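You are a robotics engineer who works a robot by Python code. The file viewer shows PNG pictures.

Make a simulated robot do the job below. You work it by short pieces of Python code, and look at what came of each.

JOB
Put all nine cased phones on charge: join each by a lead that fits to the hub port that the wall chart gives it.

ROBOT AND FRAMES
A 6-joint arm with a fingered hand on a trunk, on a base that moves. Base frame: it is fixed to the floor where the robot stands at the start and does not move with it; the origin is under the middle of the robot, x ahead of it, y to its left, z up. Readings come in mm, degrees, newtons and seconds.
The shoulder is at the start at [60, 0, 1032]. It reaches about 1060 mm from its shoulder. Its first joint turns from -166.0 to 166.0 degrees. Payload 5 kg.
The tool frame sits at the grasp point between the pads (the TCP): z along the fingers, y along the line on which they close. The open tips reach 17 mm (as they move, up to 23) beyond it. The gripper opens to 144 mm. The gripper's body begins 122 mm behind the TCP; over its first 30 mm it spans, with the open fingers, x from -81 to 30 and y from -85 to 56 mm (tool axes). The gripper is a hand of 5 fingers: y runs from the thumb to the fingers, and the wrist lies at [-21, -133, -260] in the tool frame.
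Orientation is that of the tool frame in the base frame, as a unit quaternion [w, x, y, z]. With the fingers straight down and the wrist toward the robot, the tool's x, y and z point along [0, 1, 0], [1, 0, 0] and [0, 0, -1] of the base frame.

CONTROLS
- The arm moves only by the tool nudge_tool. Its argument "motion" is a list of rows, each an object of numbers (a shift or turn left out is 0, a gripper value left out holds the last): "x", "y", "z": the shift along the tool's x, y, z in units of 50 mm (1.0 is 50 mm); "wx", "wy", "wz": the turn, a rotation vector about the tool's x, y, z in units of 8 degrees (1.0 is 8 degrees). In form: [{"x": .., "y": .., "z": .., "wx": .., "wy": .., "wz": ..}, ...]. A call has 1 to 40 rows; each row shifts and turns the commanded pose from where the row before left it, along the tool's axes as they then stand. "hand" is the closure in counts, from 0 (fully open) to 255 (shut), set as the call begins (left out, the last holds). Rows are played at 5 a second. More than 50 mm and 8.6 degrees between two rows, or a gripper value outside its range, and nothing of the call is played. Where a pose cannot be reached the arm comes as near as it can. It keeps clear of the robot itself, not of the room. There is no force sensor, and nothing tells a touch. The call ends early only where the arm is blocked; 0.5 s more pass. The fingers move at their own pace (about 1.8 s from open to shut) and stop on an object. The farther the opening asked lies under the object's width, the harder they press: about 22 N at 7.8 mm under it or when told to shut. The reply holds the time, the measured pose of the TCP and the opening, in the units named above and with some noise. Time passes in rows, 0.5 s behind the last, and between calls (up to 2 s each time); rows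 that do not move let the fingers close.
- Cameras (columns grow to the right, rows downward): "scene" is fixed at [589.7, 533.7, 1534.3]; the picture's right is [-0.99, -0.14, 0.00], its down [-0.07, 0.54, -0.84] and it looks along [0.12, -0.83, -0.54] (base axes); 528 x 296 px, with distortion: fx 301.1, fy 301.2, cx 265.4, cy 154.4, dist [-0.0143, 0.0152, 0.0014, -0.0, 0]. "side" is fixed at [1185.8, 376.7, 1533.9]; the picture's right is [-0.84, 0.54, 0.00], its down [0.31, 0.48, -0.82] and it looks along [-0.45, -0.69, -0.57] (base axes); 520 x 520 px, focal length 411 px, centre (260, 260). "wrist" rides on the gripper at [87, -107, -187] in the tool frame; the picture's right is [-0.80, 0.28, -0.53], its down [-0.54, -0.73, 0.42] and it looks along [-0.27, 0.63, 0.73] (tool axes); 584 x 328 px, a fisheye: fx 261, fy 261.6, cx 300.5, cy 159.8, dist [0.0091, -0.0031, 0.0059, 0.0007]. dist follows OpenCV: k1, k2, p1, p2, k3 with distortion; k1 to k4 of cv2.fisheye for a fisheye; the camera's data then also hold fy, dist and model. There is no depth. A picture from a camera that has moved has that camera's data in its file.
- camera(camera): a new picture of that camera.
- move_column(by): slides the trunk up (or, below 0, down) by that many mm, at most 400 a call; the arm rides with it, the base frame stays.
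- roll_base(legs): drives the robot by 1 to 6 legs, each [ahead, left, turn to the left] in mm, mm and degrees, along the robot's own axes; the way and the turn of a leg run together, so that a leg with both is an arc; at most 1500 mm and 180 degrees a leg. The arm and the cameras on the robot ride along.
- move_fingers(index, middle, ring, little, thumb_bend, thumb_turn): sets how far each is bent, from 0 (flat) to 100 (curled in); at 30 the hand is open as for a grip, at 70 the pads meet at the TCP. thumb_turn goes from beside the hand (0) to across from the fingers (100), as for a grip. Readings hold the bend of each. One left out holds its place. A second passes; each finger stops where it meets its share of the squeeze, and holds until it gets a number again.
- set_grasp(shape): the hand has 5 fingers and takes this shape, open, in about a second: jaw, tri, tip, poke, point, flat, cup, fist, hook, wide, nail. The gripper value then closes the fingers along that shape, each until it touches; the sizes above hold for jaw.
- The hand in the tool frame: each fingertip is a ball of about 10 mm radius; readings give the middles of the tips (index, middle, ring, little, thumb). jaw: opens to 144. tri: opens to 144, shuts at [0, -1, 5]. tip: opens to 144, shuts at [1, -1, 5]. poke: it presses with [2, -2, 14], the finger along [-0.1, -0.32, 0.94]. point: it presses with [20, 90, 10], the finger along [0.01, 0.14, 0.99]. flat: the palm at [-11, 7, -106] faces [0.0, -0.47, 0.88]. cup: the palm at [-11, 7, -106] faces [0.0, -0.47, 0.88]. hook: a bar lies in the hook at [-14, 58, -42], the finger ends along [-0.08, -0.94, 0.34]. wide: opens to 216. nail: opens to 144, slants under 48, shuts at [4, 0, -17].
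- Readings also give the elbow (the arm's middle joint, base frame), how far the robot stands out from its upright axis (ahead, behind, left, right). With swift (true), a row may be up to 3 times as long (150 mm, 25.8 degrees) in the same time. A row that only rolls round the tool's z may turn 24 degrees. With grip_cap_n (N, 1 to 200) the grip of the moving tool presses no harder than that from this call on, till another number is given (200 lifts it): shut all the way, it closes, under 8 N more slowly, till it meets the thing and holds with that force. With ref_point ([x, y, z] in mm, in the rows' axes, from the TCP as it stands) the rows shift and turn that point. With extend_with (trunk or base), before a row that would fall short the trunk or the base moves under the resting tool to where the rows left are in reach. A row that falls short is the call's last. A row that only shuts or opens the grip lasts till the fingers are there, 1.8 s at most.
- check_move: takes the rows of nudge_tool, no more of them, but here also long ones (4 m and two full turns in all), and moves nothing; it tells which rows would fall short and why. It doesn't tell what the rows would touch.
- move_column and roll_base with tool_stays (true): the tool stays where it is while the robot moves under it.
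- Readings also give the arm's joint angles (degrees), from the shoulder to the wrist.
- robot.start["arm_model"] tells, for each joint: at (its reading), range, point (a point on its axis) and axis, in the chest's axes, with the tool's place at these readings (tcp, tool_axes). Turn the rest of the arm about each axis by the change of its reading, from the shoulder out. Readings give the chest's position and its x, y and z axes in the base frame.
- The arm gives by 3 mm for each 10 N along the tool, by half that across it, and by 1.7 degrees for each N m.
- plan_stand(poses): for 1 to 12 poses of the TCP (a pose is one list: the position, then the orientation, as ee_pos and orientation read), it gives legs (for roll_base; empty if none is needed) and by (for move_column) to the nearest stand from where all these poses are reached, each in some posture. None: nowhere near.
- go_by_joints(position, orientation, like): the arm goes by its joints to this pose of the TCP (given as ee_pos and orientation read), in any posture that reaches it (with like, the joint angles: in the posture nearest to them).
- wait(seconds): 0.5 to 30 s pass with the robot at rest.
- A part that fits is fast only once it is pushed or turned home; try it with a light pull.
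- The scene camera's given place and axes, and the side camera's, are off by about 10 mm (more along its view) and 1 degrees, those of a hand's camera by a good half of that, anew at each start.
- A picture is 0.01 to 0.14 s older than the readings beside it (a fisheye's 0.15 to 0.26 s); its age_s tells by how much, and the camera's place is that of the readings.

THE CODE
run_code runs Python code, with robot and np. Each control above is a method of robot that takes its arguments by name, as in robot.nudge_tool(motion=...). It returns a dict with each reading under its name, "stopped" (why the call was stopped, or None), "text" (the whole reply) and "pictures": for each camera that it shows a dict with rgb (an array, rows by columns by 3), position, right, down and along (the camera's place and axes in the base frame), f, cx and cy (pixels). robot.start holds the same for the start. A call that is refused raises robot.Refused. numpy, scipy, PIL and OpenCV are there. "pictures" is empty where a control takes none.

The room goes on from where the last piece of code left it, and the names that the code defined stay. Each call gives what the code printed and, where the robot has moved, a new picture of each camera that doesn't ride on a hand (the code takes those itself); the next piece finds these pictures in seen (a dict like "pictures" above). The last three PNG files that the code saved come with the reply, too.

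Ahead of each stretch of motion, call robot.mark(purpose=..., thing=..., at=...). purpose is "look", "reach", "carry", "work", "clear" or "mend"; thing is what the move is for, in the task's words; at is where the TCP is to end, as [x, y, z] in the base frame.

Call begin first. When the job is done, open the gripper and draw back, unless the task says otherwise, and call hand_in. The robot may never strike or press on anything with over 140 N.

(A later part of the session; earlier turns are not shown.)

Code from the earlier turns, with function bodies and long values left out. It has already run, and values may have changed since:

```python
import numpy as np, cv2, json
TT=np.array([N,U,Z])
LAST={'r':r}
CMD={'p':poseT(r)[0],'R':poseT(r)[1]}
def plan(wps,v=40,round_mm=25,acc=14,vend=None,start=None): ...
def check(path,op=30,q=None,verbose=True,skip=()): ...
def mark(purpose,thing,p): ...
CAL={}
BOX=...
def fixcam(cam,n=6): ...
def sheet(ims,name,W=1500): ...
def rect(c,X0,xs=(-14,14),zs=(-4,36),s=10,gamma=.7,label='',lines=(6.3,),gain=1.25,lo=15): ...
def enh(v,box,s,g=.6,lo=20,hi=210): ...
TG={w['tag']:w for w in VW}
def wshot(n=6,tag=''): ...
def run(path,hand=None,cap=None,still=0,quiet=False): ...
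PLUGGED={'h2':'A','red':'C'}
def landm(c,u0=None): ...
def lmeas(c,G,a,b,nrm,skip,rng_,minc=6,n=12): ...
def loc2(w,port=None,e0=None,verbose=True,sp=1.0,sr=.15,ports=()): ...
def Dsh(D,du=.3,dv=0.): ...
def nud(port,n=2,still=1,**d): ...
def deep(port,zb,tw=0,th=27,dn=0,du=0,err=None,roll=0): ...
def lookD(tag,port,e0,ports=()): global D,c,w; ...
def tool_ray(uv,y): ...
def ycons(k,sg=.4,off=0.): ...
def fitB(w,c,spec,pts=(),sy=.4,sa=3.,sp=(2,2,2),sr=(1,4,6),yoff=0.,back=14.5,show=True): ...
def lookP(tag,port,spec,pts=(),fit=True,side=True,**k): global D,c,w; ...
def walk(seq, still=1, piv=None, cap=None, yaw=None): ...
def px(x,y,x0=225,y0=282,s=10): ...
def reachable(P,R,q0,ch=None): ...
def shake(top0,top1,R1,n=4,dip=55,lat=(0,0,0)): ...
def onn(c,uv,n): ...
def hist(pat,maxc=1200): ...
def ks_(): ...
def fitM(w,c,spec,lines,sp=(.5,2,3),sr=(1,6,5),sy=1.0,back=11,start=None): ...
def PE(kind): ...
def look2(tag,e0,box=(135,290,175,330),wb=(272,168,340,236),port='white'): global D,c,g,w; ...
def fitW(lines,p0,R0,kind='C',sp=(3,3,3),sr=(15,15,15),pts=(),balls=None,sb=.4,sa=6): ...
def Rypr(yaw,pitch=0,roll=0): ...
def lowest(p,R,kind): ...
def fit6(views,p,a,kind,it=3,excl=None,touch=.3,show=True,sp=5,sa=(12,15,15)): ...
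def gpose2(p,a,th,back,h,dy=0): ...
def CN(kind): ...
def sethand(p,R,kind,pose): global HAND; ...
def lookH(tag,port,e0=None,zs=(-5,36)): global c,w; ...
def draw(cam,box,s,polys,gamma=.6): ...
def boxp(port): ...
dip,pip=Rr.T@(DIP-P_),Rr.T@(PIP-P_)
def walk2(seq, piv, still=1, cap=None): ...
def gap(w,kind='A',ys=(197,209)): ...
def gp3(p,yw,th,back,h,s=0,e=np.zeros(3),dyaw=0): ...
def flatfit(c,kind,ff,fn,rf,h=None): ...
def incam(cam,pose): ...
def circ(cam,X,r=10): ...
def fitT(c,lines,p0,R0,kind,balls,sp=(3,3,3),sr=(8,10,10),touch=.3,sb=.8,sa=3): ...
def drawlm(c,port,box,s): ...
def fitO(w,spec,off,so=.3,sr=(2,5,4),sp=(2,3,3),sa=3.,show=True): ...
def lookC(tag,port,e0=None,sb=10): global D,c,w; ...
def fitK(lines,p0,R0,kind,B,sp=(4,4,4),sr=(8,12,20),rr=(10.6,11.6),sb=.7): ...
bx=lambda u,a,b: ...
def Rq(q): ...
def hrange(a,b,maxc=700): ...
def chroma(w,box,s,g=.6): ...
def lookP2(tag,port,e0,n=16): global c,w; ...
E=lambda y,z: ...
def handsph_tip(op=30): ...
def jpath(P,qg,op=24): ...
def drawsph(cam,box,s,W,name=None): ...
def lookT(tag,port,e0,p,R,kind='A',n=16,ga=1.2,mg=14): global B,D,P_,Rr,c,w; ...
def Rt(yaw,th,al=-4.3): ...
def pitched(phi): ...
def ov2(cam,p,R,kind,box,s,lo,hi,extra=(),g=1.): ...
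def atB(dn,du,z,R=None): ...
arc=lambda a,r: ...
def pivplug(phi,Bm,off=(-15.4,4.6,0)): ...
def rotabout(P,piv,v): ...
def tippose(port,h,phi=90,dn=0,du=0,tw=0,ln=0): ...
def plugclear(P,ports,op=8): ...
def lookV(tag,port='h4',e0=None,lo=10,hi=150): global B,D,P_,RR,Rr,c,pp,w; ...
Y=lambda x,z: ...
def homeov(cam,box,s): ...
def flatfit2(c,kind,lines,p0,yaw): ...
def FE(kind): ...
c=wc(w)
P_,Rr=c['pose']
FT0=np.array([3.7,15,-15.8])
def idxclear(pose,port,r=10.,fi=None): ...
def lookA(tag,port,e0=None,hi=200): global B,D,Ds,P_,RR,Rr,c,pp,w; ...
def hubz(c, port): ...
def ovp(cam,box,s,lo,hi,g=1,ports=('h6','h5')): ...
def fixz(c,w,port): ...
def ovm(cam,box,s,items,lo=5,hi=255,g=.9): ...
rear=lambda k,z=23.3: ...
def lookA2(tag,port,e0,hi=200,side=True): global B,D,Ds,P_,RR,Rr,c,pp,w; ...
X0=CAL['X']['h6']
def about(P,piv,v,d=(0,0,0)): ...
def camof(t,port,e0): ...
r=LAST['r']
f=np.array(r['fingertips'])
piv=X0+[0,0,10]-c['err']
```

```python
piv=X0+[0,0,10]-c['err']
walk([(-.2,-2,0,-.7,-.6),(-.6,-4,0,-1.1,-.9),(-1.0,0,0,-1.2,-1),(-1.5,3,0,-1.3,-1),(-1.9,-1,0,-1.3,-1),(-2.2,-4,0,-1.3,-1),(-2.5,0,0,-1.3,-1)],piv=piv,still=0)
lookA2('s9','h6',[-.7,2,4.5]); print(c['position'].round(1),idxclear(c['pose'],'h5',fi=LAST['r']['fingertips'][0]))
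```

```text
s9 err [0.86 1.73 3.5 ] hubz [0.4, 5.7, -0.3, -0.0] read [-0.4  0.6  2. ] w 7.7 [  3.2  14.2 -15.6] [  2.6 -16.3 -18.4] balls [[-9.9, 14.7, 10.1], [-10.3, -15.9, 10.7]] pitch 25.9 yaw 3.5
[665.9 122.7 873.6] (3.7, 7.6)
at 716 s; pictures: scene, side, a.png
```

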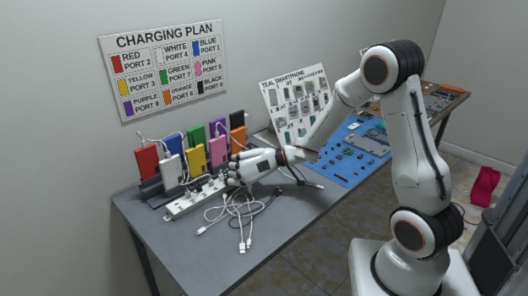

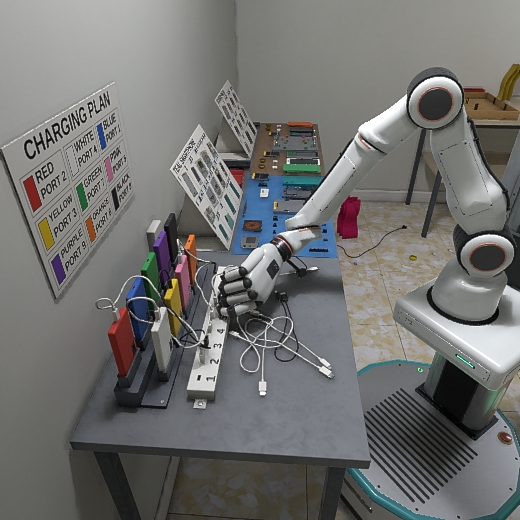

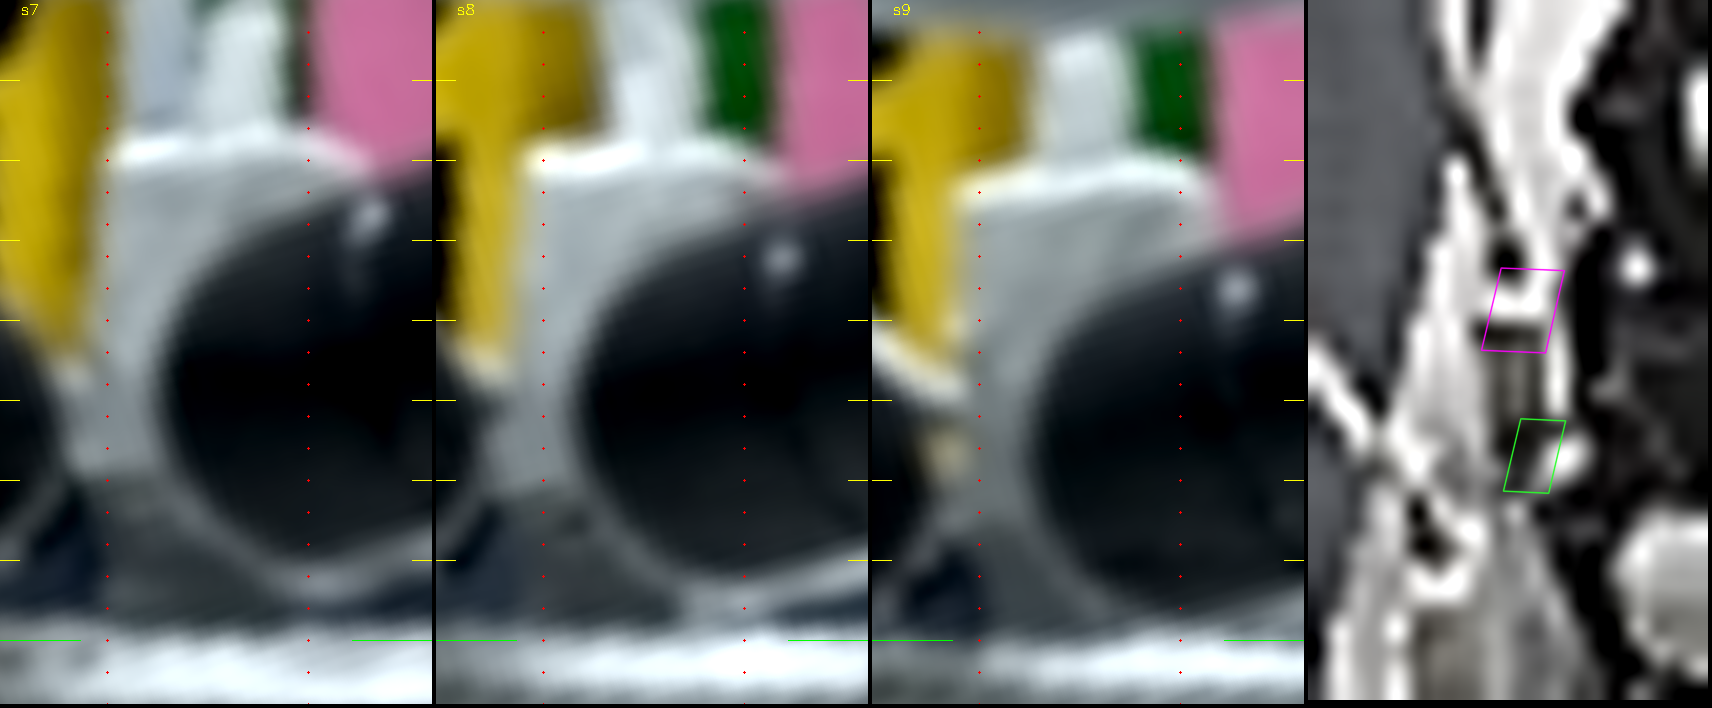

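```python
ERR=np.array([.3,1.8,1.7])
print([(t,TG[t]['r']['gripper_width'],TG[t]['r']['fingertips'][0],TG[t]['r']['fingertips'][4]) for t in TG if 14<TG[t]['r']['gripper_width']<25 and TG[t]['r']['shape']=='nail'][-8:])
fo=np.array([3.7,20.5,-16])
print('open here',idxclear((CMD['p']+[0,0,2]+ERR,CMD['R']),'h5',fi=fo))
for tw in(3,5.5,8):
  for dn in(-4,-5.5):
    g=deep('h6',23,tw=tw,th=27,dn=dn,du=.3,err=ERR); g2=deep('h6',15,tw=tw-3,th=27,dn=dn,du=.3,err=ERR)
    print(tw,dn,idxclear((g[0]+ERR,g[1]),'h5',fi=fo),idxclear((g2[0]+ERR,g2[1]),'h5'),check([g2],verbose=False)[1]['table'])
```

```text
[('q7', 21.0, [4.1, 20.6, -16.4], [3.2, -21.9, -16.7]), ('q8', 20.7, [4.1, 20.6, -16.4], [3.2, -21.9, -16.7]), ('q13a', 16.0, [3.6, 18.9, -15.8], [3.5, -19.6, -17.2]), ('o1', 22.2, [3.6, 21.8, -16.7], [2.8, -22.1, -16.9]), ('A1far', 23.8, [4.5, 21.8, -16.2], [2.6, -22.7, -18.1]), ('A1hover', 23.8, [4.5, 21.8, -16.2], [2.6, -22.7, -18.1]), ('A1down', 16.3, [3.6, 17.4, -15.9], [5.3, -16.5, -18.9]), ('A1open', 19.3, [5.1, 20.5, -16.3], [3.0, -21.4, -18.6])]
open here (2.9, 6.8)
3 -4 (-3.4, -0.3) (-4.7, -1.3) (23.3, 76, 0)
3 -5.5 (-2.1, 1.1) (-3.2, 0.1) (23.3, 76, 0)
5.5 -4 (-2.1, 1.4) (-3.1, 0.5) (23.3, 76, 0)
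5.5 -5.5 (-0.9, 2.9) (-1.6, 1.9) (23.3, 76, 0)
8 -4 (-0.8, 3.2) (-1.6, 2.3) (23.3, 76, 0)
8 -5.5 (0.5, 4.5) (-0.2, 3.7) (23.3, 76, 0)
at 716 s; pictures: none, as the robot has not moved
```

```python
print(dip,pip,FT0)
for th in(24,27,32):
 for roll in(0,5):
  for tw in(6,9):
    g=deep('h6',23.5,tw=tw,th=th,dn=-6,du=.3,err=ERR,roll=roll); g2=deep('h6',17,tw=tw-2,th=th,dn=-6,du=.3,err=ERR,roll=roll)
    print(th,roll,tw,idxclear((g[0]+ERR,g[1]),'h5',fi=fo),idxclear((g2[0]+ERR,g2[1]),'h5'),{k:v[0] for k,v in check([g2],verbose=False)[1].items() if v[0]<30})
```

```text
[  1.48  43.35 -26.28] [ -1.23  63.49 -51.06] [  3.7  15.  -15.8]
24 0 6 (0.0, 3.9) (-0.2, 3.7) {'table': 15.1, 'hub': -1.0}
24 0 9 (1.7, 5.8) (1.5, 5.7) {'table': 15.1, 'hub': -1.0}
24 5 6 (1.2, 4.0) (-0.0, 3.9) {'table': 5.0, 'hub': -5.4}
24 5 9 (2.6, 5.9) (1.7, 5.9) {'table': 5.0, 'hub': -5.4}
27 0 6 (-0.0, 3.7) (-0.3, 3.5) {'table': 25.3, 'hub': -0.5}
27 0 9 (1.6, 5.6) (1.4, 5.5) {'table': 25.3, 'hub': -0.5}
27 5 6 (1.2, 3.8) (-0.2, 3.6) {'table': 15.3, 'hub': -4.9}
27 5 9 (2.6, 5.8) (1.5, 5.7) {'table': 15.3, 'hub': -4.9}
32 0 6 (-0.2, 3.3) (-0.7, 3.0) {'hub': 0.5}
32 0 9 (1.4, 5.3) (1.0, 5.1) {'hub': 0.5}
32 5 6 (1.2, 3.4) (-0.5, 3.2) {'table': 26.0, 'hub': -4.0}
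32 5 9 (2.5, 5.5) (1.2, 5.3) {'table': 26.0, 'hub': -4.0}
at 716 s; pictures: none, as the robot has not moved
```

```python
piv=X0+[0,0,10]-c['err']
walk([(-.3,3,0,0,0),(-.6,-2,0,0,0),(-.8,1,0,0,0),(.6,0,0,0,0),(2.0,0,0,0,0)],piv=piv,still=0)
mark('reach',"hub plug of the orange phone's lead, higher up",deep('h6',23.5,tw=9,th=27,dn=-6,du=.3,err=ERR)[0])
run([],hand=220,still=1,quiet=True)
lookA2('s10','h6',[.3,1.8,1.7])
```

```text
s10 err [0.88 1.96 1.42] hubz [0.2, 3.8, -0.2, -0.1] read [0.2 0.6 0.2] w 19.8 [  3.5  21.2 -15. ] [  2.  -21.6 -18.2] balls [[-9.9, 22.0, 9.8], [-9.5, -21.0, 11.0]] pitch 26.3 yaw 3.5
at 719 s; pictures: scene, side, a.png
```

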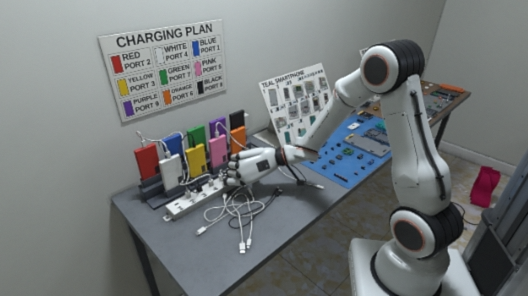

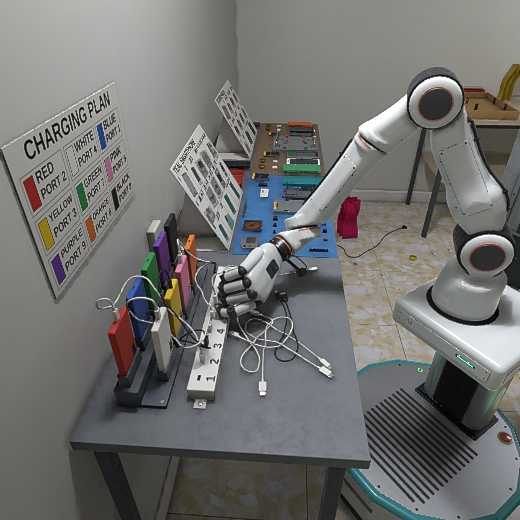

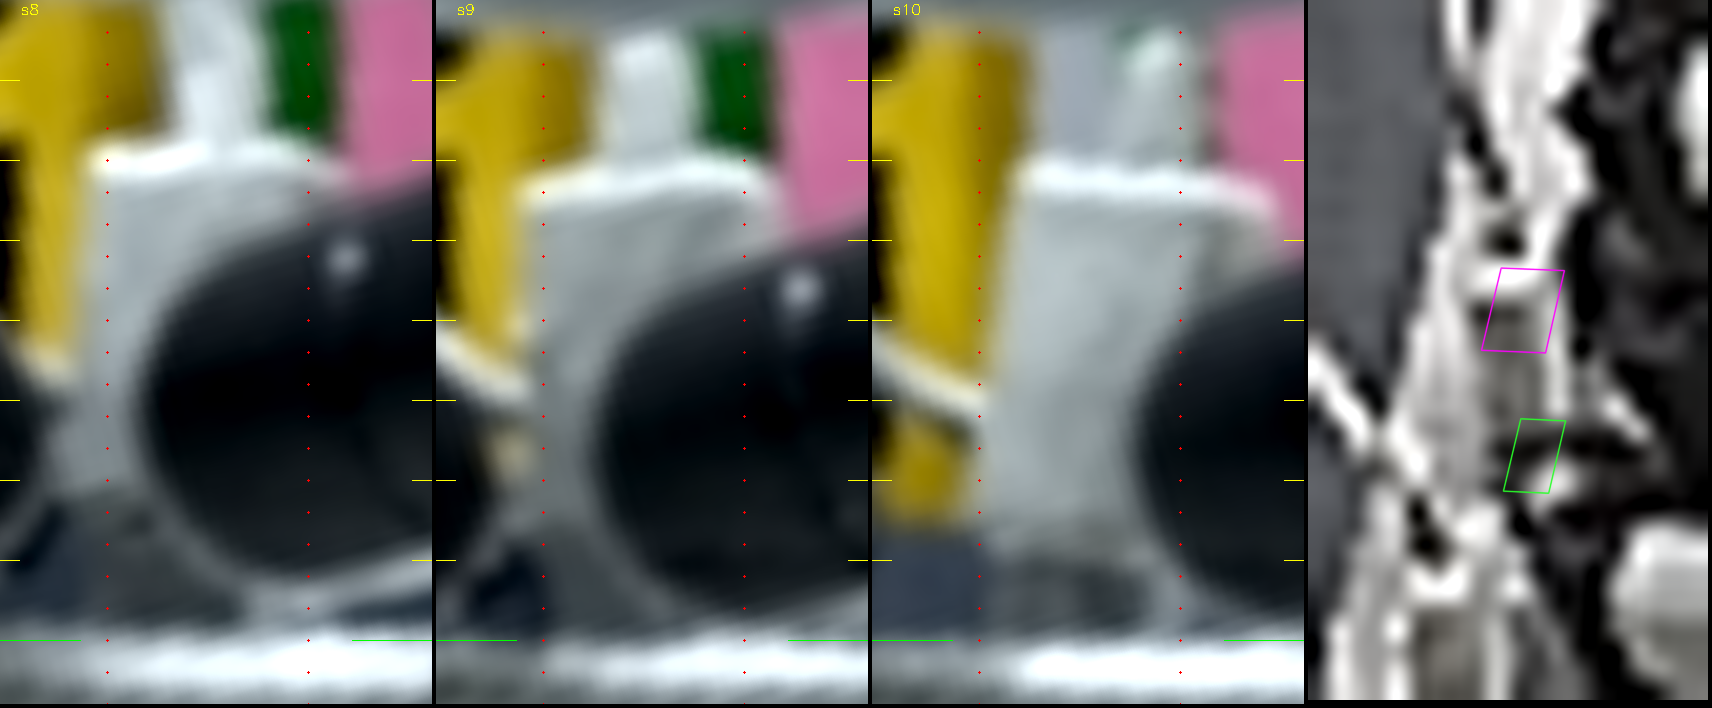

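```python
ERR=np.array([.6,1.8,1.5])
g=deep('h6',23,tw=9,th=27,dn=-5.6,du=-1.8,err=ERR)
run(plan([g],v=10,acc=6),quiet=True)
run([],hand=255,cap=200,still=2,quiet=True)
mark('work',"hub plug of the orange phone's lead home in port 6",g[0]+[0,2,-6])
piv=X0+[0,0,20]-ERR
walk([(-.6,0,0,0,1.2),(-2,1,0,-.2,2),(-3.2,-2,0,-.3,2.1),(-4.2,3,0,-.3,2.1),(-5,-2,0,-.3,2.1),(-5.8,3,0,-.3,2.1),(-6.5,-2,0,-.3,2.1),(-7.2,3,0,-.3,2.1),(-7.6,0,0,-.3,2.1)],piv=piv,still=1)
lookA2('s11','h6',[.3,1.8,4.5]); print(idxclear(c['pose'],'h5',fi=LAST['r']['fingertips'][0]))
```

```text
s11 err [-0.77  1.98  4.66] hubz [0.2, -0.1, -1.4, 0.4] read [-0.2  1.7  4.1] w 10.1 [  3.8  13.9 -16.9] [  1.9 -16.  -18.4] balls [[-9.4, 14.1, 18.3], [-5.3, -15.5, 20.7]] pitch 26.8 yaw 8.9
(4.9, 9.3)
at 725 s; pictures: scene, side, a.png
```

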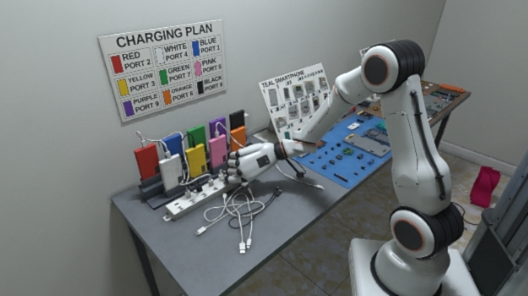

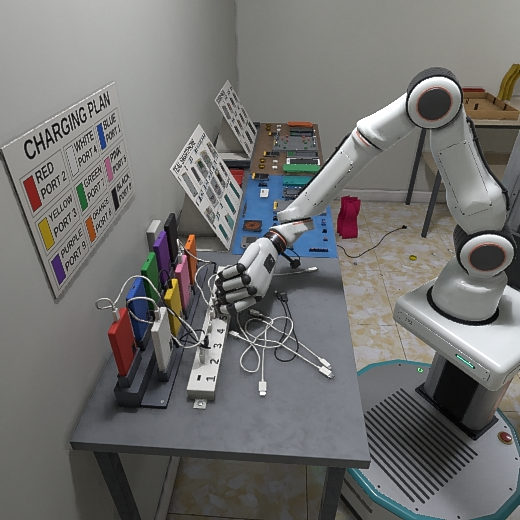

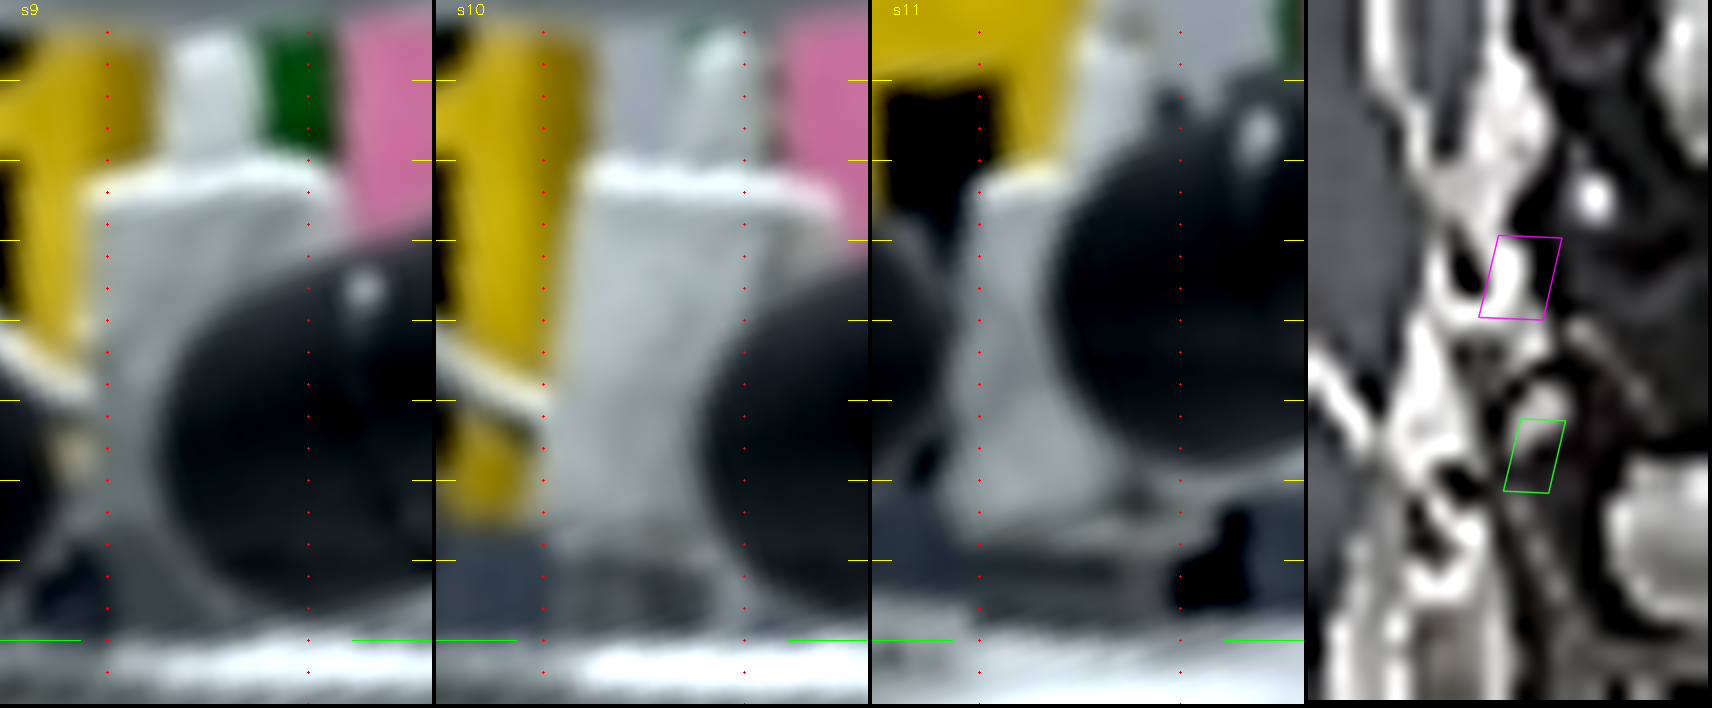

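```python
piv=X0+[0,0,18]-c['err']
walk([(.5,-1,0,-1.3,-.5),(.3,-3,0,-2.4,-1),(-.3,-6,0,-2.7,-1.1),(-.9,-2,0,-2.8,-1.1),(-1.5,-7,0,-2.8,-1.1),(-2.1,-2,0,-2.8,-1.1),(-2.6,-7,0,-2.8,-1.1),(-3,-4,0,-2.8,-1.1)],piv=piv,still=1)
lookA2('s12','h6',[0,1.8,4.5]); print(idxclear(c['pose'],'h5',fi=LAST['r']['fingertips'][0]))
```

```text
s12 err [1.01 1.71 3.9 ] hubz [0.1, -0.0, -1.8, -0.0] read [0.3 1.7 3.3] w 9.4 [  3.7  13.9 -15.9] [  2.6 -16.3 -19.3] balls [[-8.4, 13.6, 14.2], [-8.6, -16.7, 16.7]] pitch 26.8 yaw 4.5
(2.9, 6.7)
at 727 s; pictures: scene, side, a.png
```

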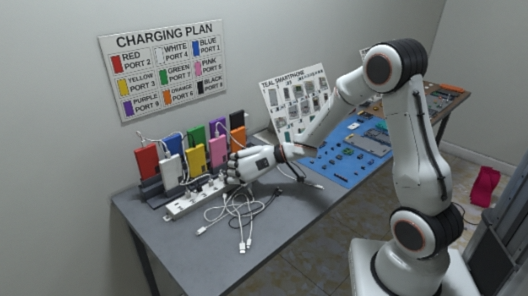

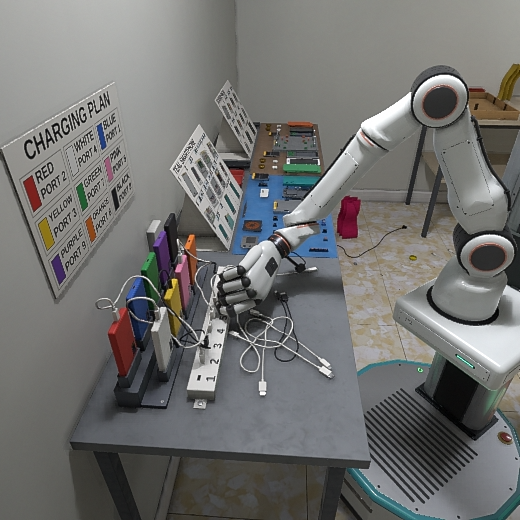

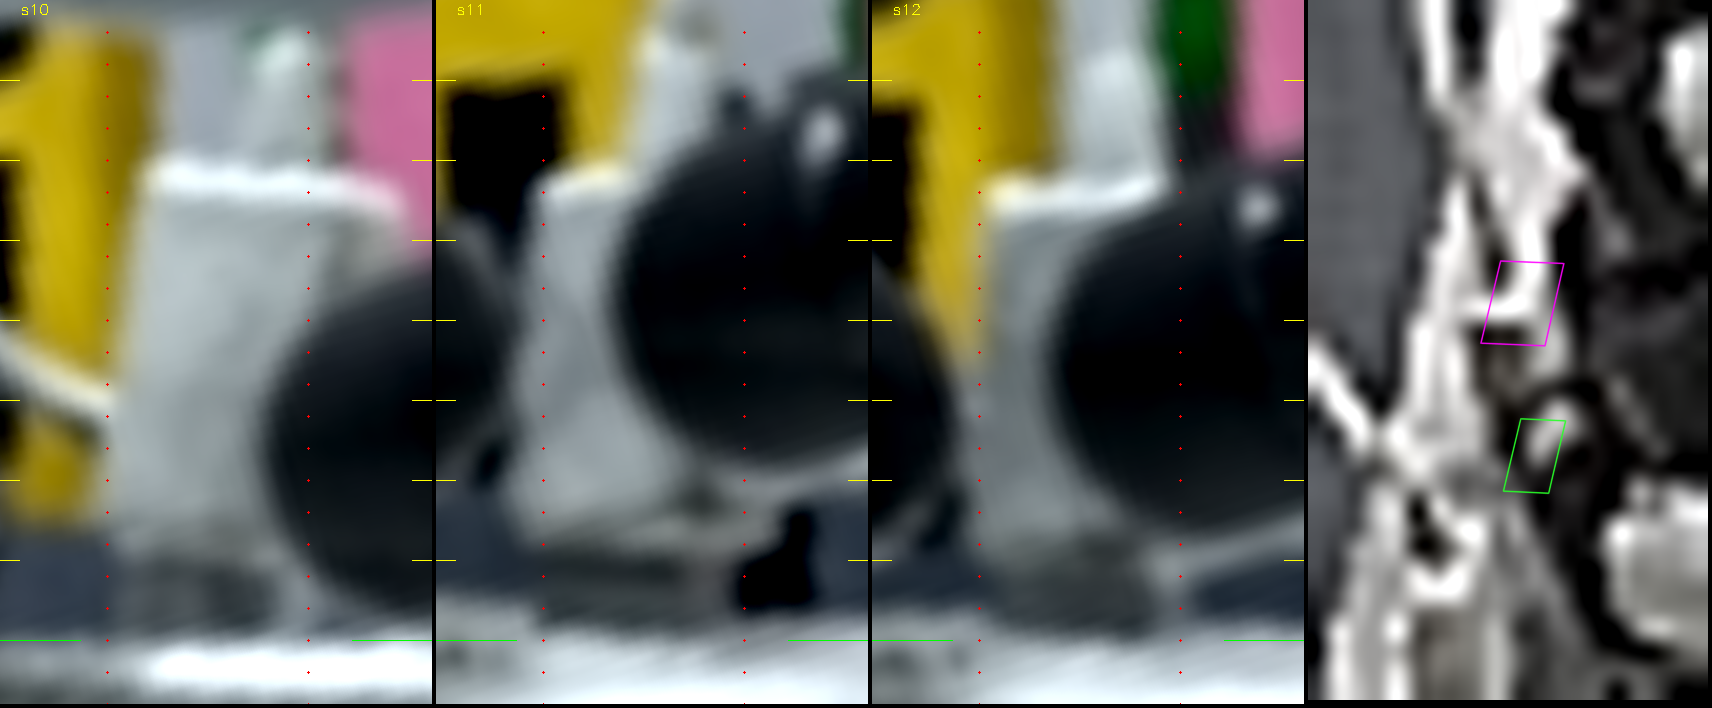

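```python
ERR=np.array([.6,1.8,1.5])
g=deep('h6',37.5,tw=7,th=22,dn=1.0,du=-2.2,err=ERR); g2=deep('h6',29,tw=5,th=22,dn=-.5,du=0,err=ERR); fi=[3.7,13,-16]
print(idxclear((g[0]+ERR,g[1]),'h5',fi=[3.7,19.5,-16]),idxclear((g2[0]+ERR,g2[1]),'h5',fi=fi),check([g2],verbose=False)[1])
mark('reach',"neck of the orange phone's hub plug",g[0])
run([(CMD['p']+[0,0,2.5],CMD['R'])],quiet=True)
run([],hand=224,quiet=True,still=1)
run(plan([deep('h6',32,tw=7,th=23,dn=-6,du=-1.5,err=ERR),g],v=12,acc=6,round_mm=5),quiet=True,still=1)
lookA2('s13','h6',[.6,1.8,1.5]); print(idxclear(c['pose'],'h5',fi=LAST['r']['fingertips'][0]))
```

```text
(8.2, 3.6) (1.6, 0.6) {'table': (20.5, 76, 0), 'wall': (203.5, 11, 0), 'hub': (10.8, 14, 0), 'front': (55.5, 11, 0), 'back': (113.5, 11, 0), 'rack': (47.4, 11, 0), 'sign': (199.0, 14, 0), 'sock': (202.5, 14, 0), 'plate': (46.1, 11, 0)}
s13 err [0.19 1.39 0.77] hubz [0.6, -0.0, -2.8, -0.0] read [-0.2  1.5  0.1] w 18.4 [  3.1  19.5 -16.2] [  3.6 -21.1 -17.9] balls [[-0.8, 16.9, 36.9], [2.2, -23.7, 37.0]] pitch 21.8 yaw 6.6
(8.3, 3.9)
at 730 s; pictures: scene, side, a.png
```

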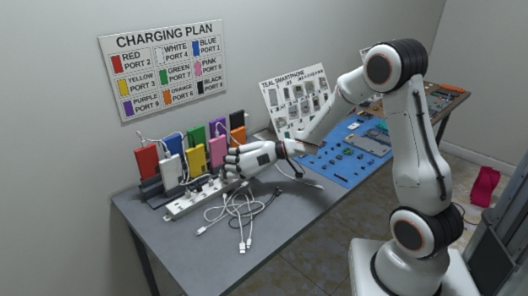

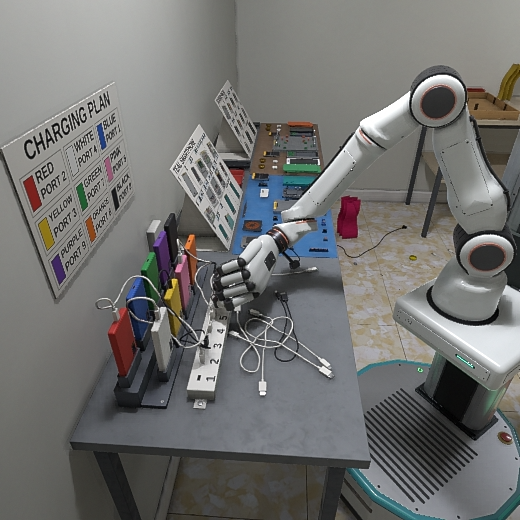

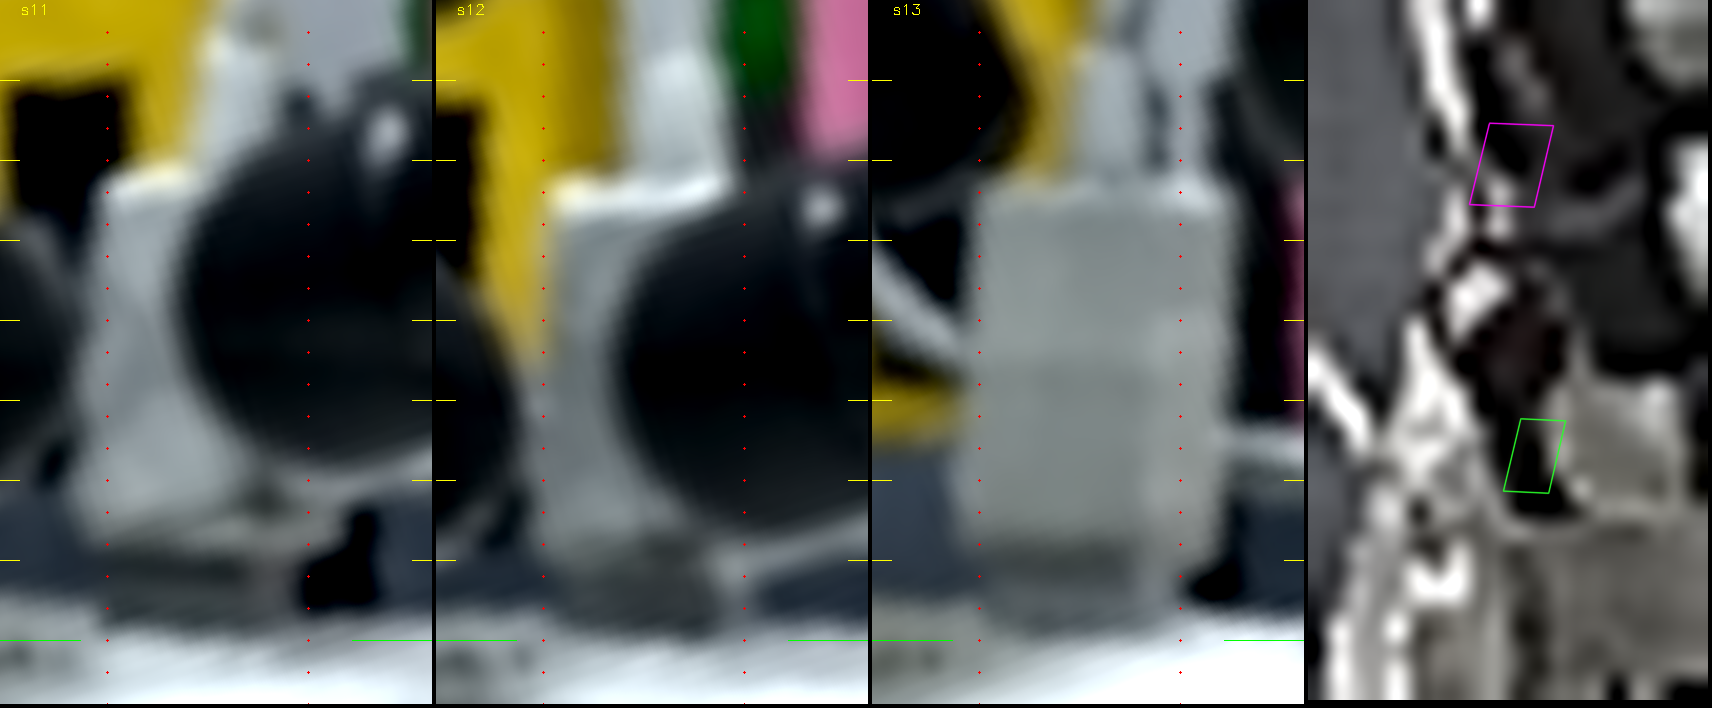

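```python
p0,R0=CMD['p'].copy(),CMD['R'].copy()
run([(p0+[.3,1.8,0],R0)],quiet=True)
run([],hand=255,cap=12,still=2,quiet=True)
mark('work',"hub plug of the orange phone's lead home in port 6",p0+[-1,3,-10])
piv=X0+[0,0,30]-c['err']
walk([(-1.5,0,0,-.4,.5),(-3,0,0,-.9,1),(-4.2,-2,0,-1.2,1.2),(-5.2,2,0,-1.3,1.6),(-6,-2,0,-1.4,.8),(-6.8,2,0,-1.4,1.6),(-7.5,0,0,-1.4,1.2)],piv=piv,still=1)
lookA2('s14','h6',[.3,1.8,4]); print(idxclear(c['pose'],'h5',fi=LAST['r']['fingertips'][0]))
```

```text
s14 err [-0.76  2.09  5.05] hubz [0.8, 0.4, -1.0, -3.8] read [-0.4  1.4  3. ] w 0.9 [  5.9   9.5 -16.1] [  3.9  -9.7 -18.7] balls [[-2.6, 10.5, 31.1], [-2.0, -8.8, 33.8]] pitch 21.9 yaw 6.8
(5.9, 4.8)
at 734 s; pictures: scene, side, a.png
```

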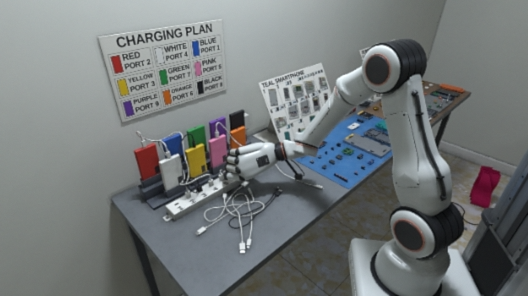

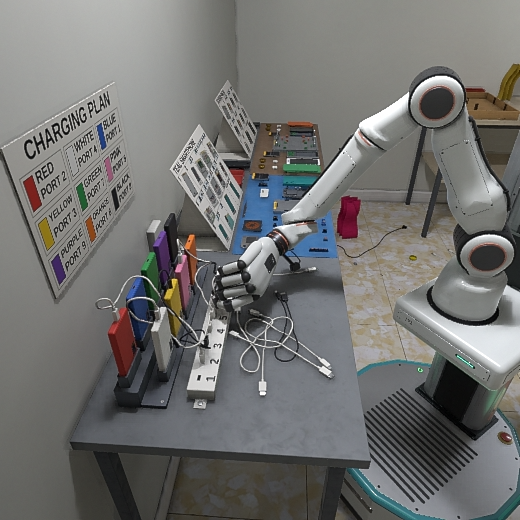

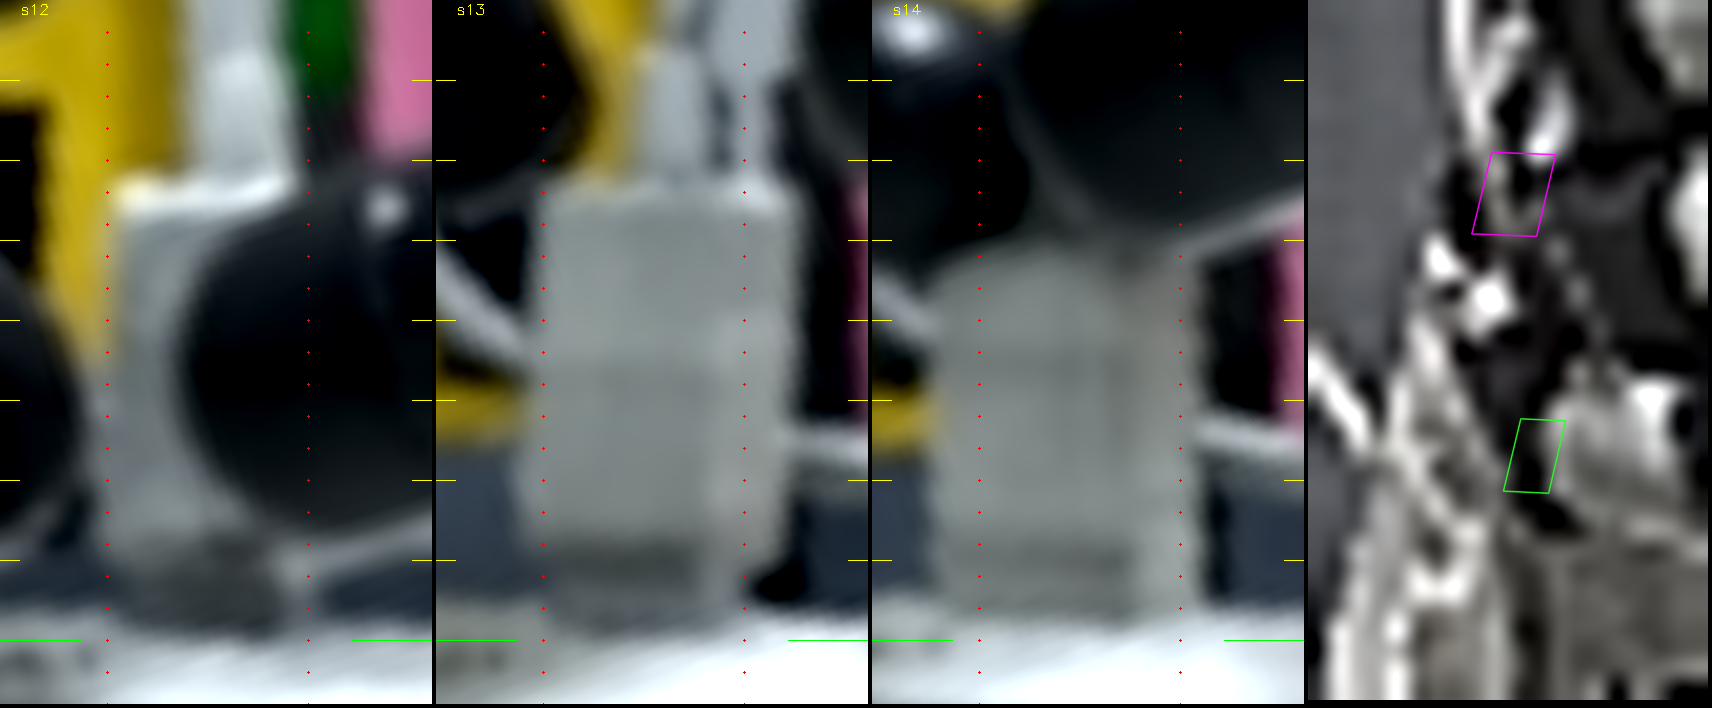

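```python
piv=X0+[0,0,26]-c['err']
walk([(-.7,2,0,.2,-.8),(-1.4,-2,0,.4,-1.2),(-2,2,0,.4,-.3),(-2.5,-1.5,0,.4,-1),(-2.8,0,0,.4,-.7)],piv=piv,still=1)
lookA2('s15','h6',[-.5,2,6]); print(idxclear(c['pose'],'h5',fi=LAST['r']['fingertips'][0]))
```

```text
s15 err [0.85 1.84 7.12] hubz [0.4, -0.0, -1.4, -0.0] read [0.4 1.1 4.3] w 0.8 [  5.9   9.5 -16.1] [  3.9  -9.7 -18.7] balls [[-0.6, 9.6, 30.3], [-0.1, -9.6, 33.1]] pitch 21.9 yaw 6.5
(4.7, 3.0)
at 735 s; pictures: scene, side, a.png
```

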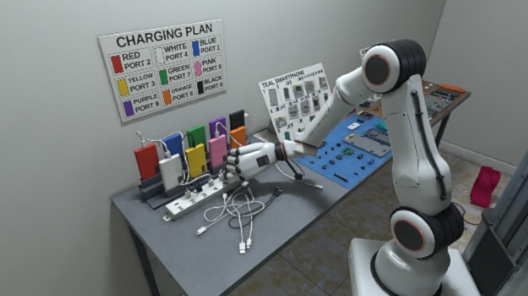

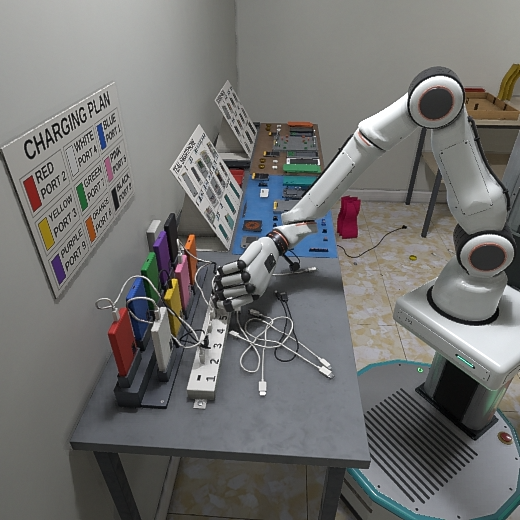

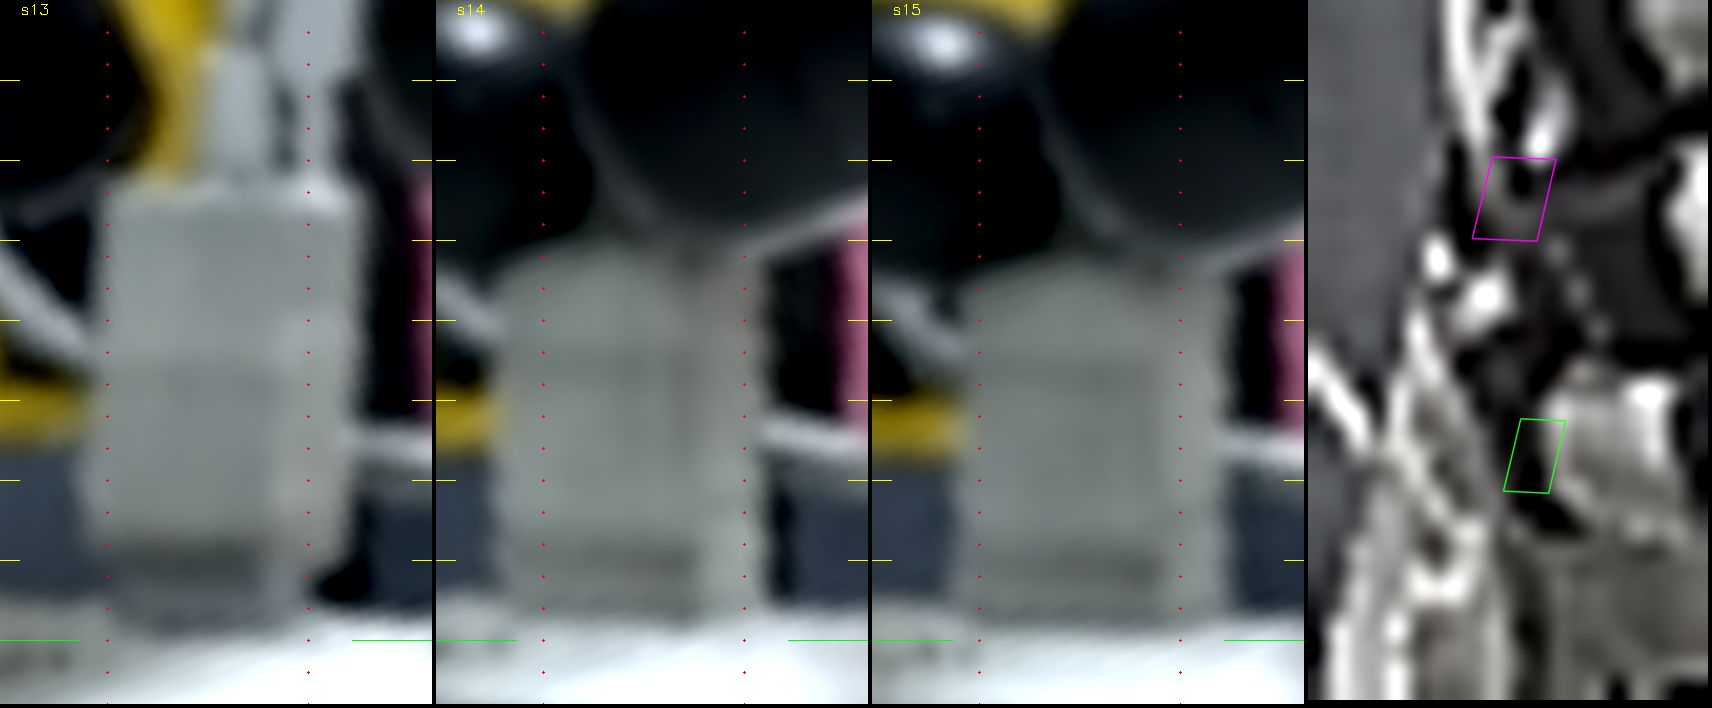

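```python
p0=CMD['p'].copy(); run([(p0+[0,0,z],CMD['R']) for z in(3,6,8,9.5)],still=1,quiet=True)
lookA2('s16','h6',[.3,1.8,0])
```

```text
s16 err [0.24 1.76 0.7 ] hubz [0.8, 0.4, -0.5, -4.2] read [-0.1  0.7  0.2] w 0.0 [  5.   10.7 -15. ] [  4.9 -11.  -17.8] balls [[0.0, 10.9, 33.8], [-0.0, -11.0, 34.9]] pitch 21.8 yaw 6.6
at 736 s; pictures: scene, side, a.png
```

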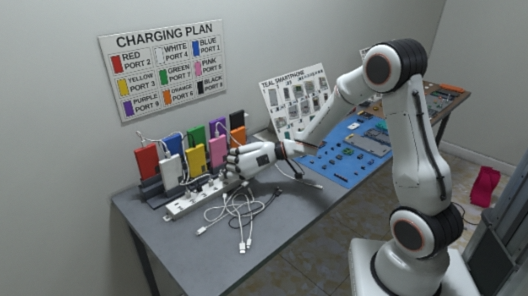

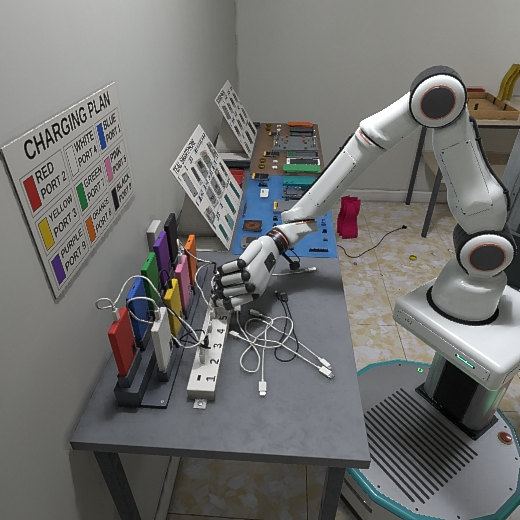

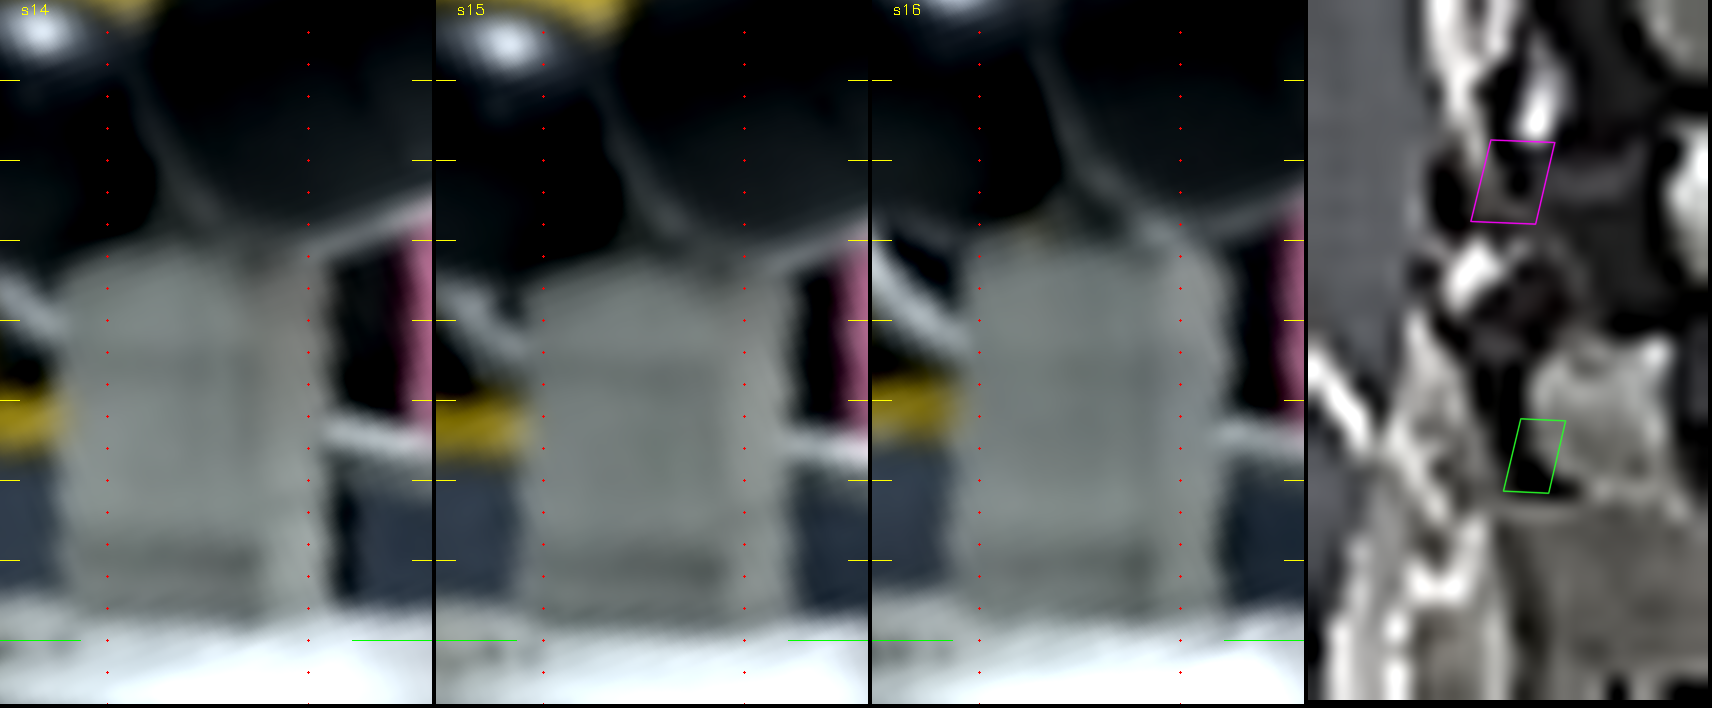

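```python
p0,R0=CMD['p'].copy(),CMD['R'].copy()
mark('clear',"hub plug in port 6",p0+[-45,-8,22])
run([],hand=222,still=1,quiet=True)
run(plan([(p0+[-20,-2,3],R0),(p0+[-45,-8,22],R0)],v=18,acc=7,round_mm=10),quiet=True,still=1)
PLUGGED['h6']='A'
w=wshot(20,'h6done'); c=loc2(w,None,e0=np.array([.3,1.8,1.2]),verbose=True)
sheet([rect(c,CAL['X'][k],zs=(-5,36),xs=(-14,14),s=13,gain=1.6,lo=20,gamma=.9,label=k,lines=(8.2,)) for k in('h4','h5','h6')],'a.png',1900)
D=fixcam('side',16); S=fixcam('scene',16)
sheet([enh(D,(200,235,350,320),9,g=.75,lo=10,hi=230),enh(S,(215,140,345,215),10,g=.75,lo=10,hi=215)],'b.png',1400)
print((TT@np.array([250,-2.5,0,1.]))[:3] if TT.shape==(4,4) else TT@np.array([250,-2.5,0]),BOX)
```

```text
loc-cmd [-0.    1.98  1.58] [-0.02 -0.15 -0.08] read-cmd [-0.53  1.07 -0.48] sd [0.42 0.27 0.21] {'purpleT': 1.0, 'whiteL0': -0.1, 'whiteR0': -0.3, 'yellowL0': -0.7, 'pinkR0': -0.1, 'pinkR1': -0.1, 'orangeL0': -0.1, 'orangeL1': -0.1, 'h3bF': -0.0, 'h3bN': 0.4, 'h4bF': -0.3, 'h4bN': -0.2, 'h5bF': -0.1, 'h5bN': -0.5, 'h6bF': -0.1, 'h6bN': -0.7, 'hub100': -0.1, 'hub180': -0.1, 'hub260': 0.0, 'hub340': -0.0, 'hub420': -0.0} {}
[200.24 149.71   0.  ] {'table': ([539, -1400, 790], [1081, 615, 842.2]), 'wall': ([1081, -2000, 0], [1300, 2000, 2500]), 'hub': ([828, 82, 842.2], [886, 504, 872.2]), 'front': ([933, 115, 842.2], [950, 474, 995]), 'back': ([991, 67, 842.2], [1009, 521, 1031]), 'rack': ([924, 55, 842.2], [1026, 535, 890]), 'sign': (array([ 901. , -330. ,  842.2]), [1085, -13, 1100]), 'sock': ([1041, -30, 842.2], [1085, 80, 1000]), 'plate': ([897, 55, 842.2], [1026, 535, 851])}
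at 739 s; pictures: scene, side, a.png, b.png
```

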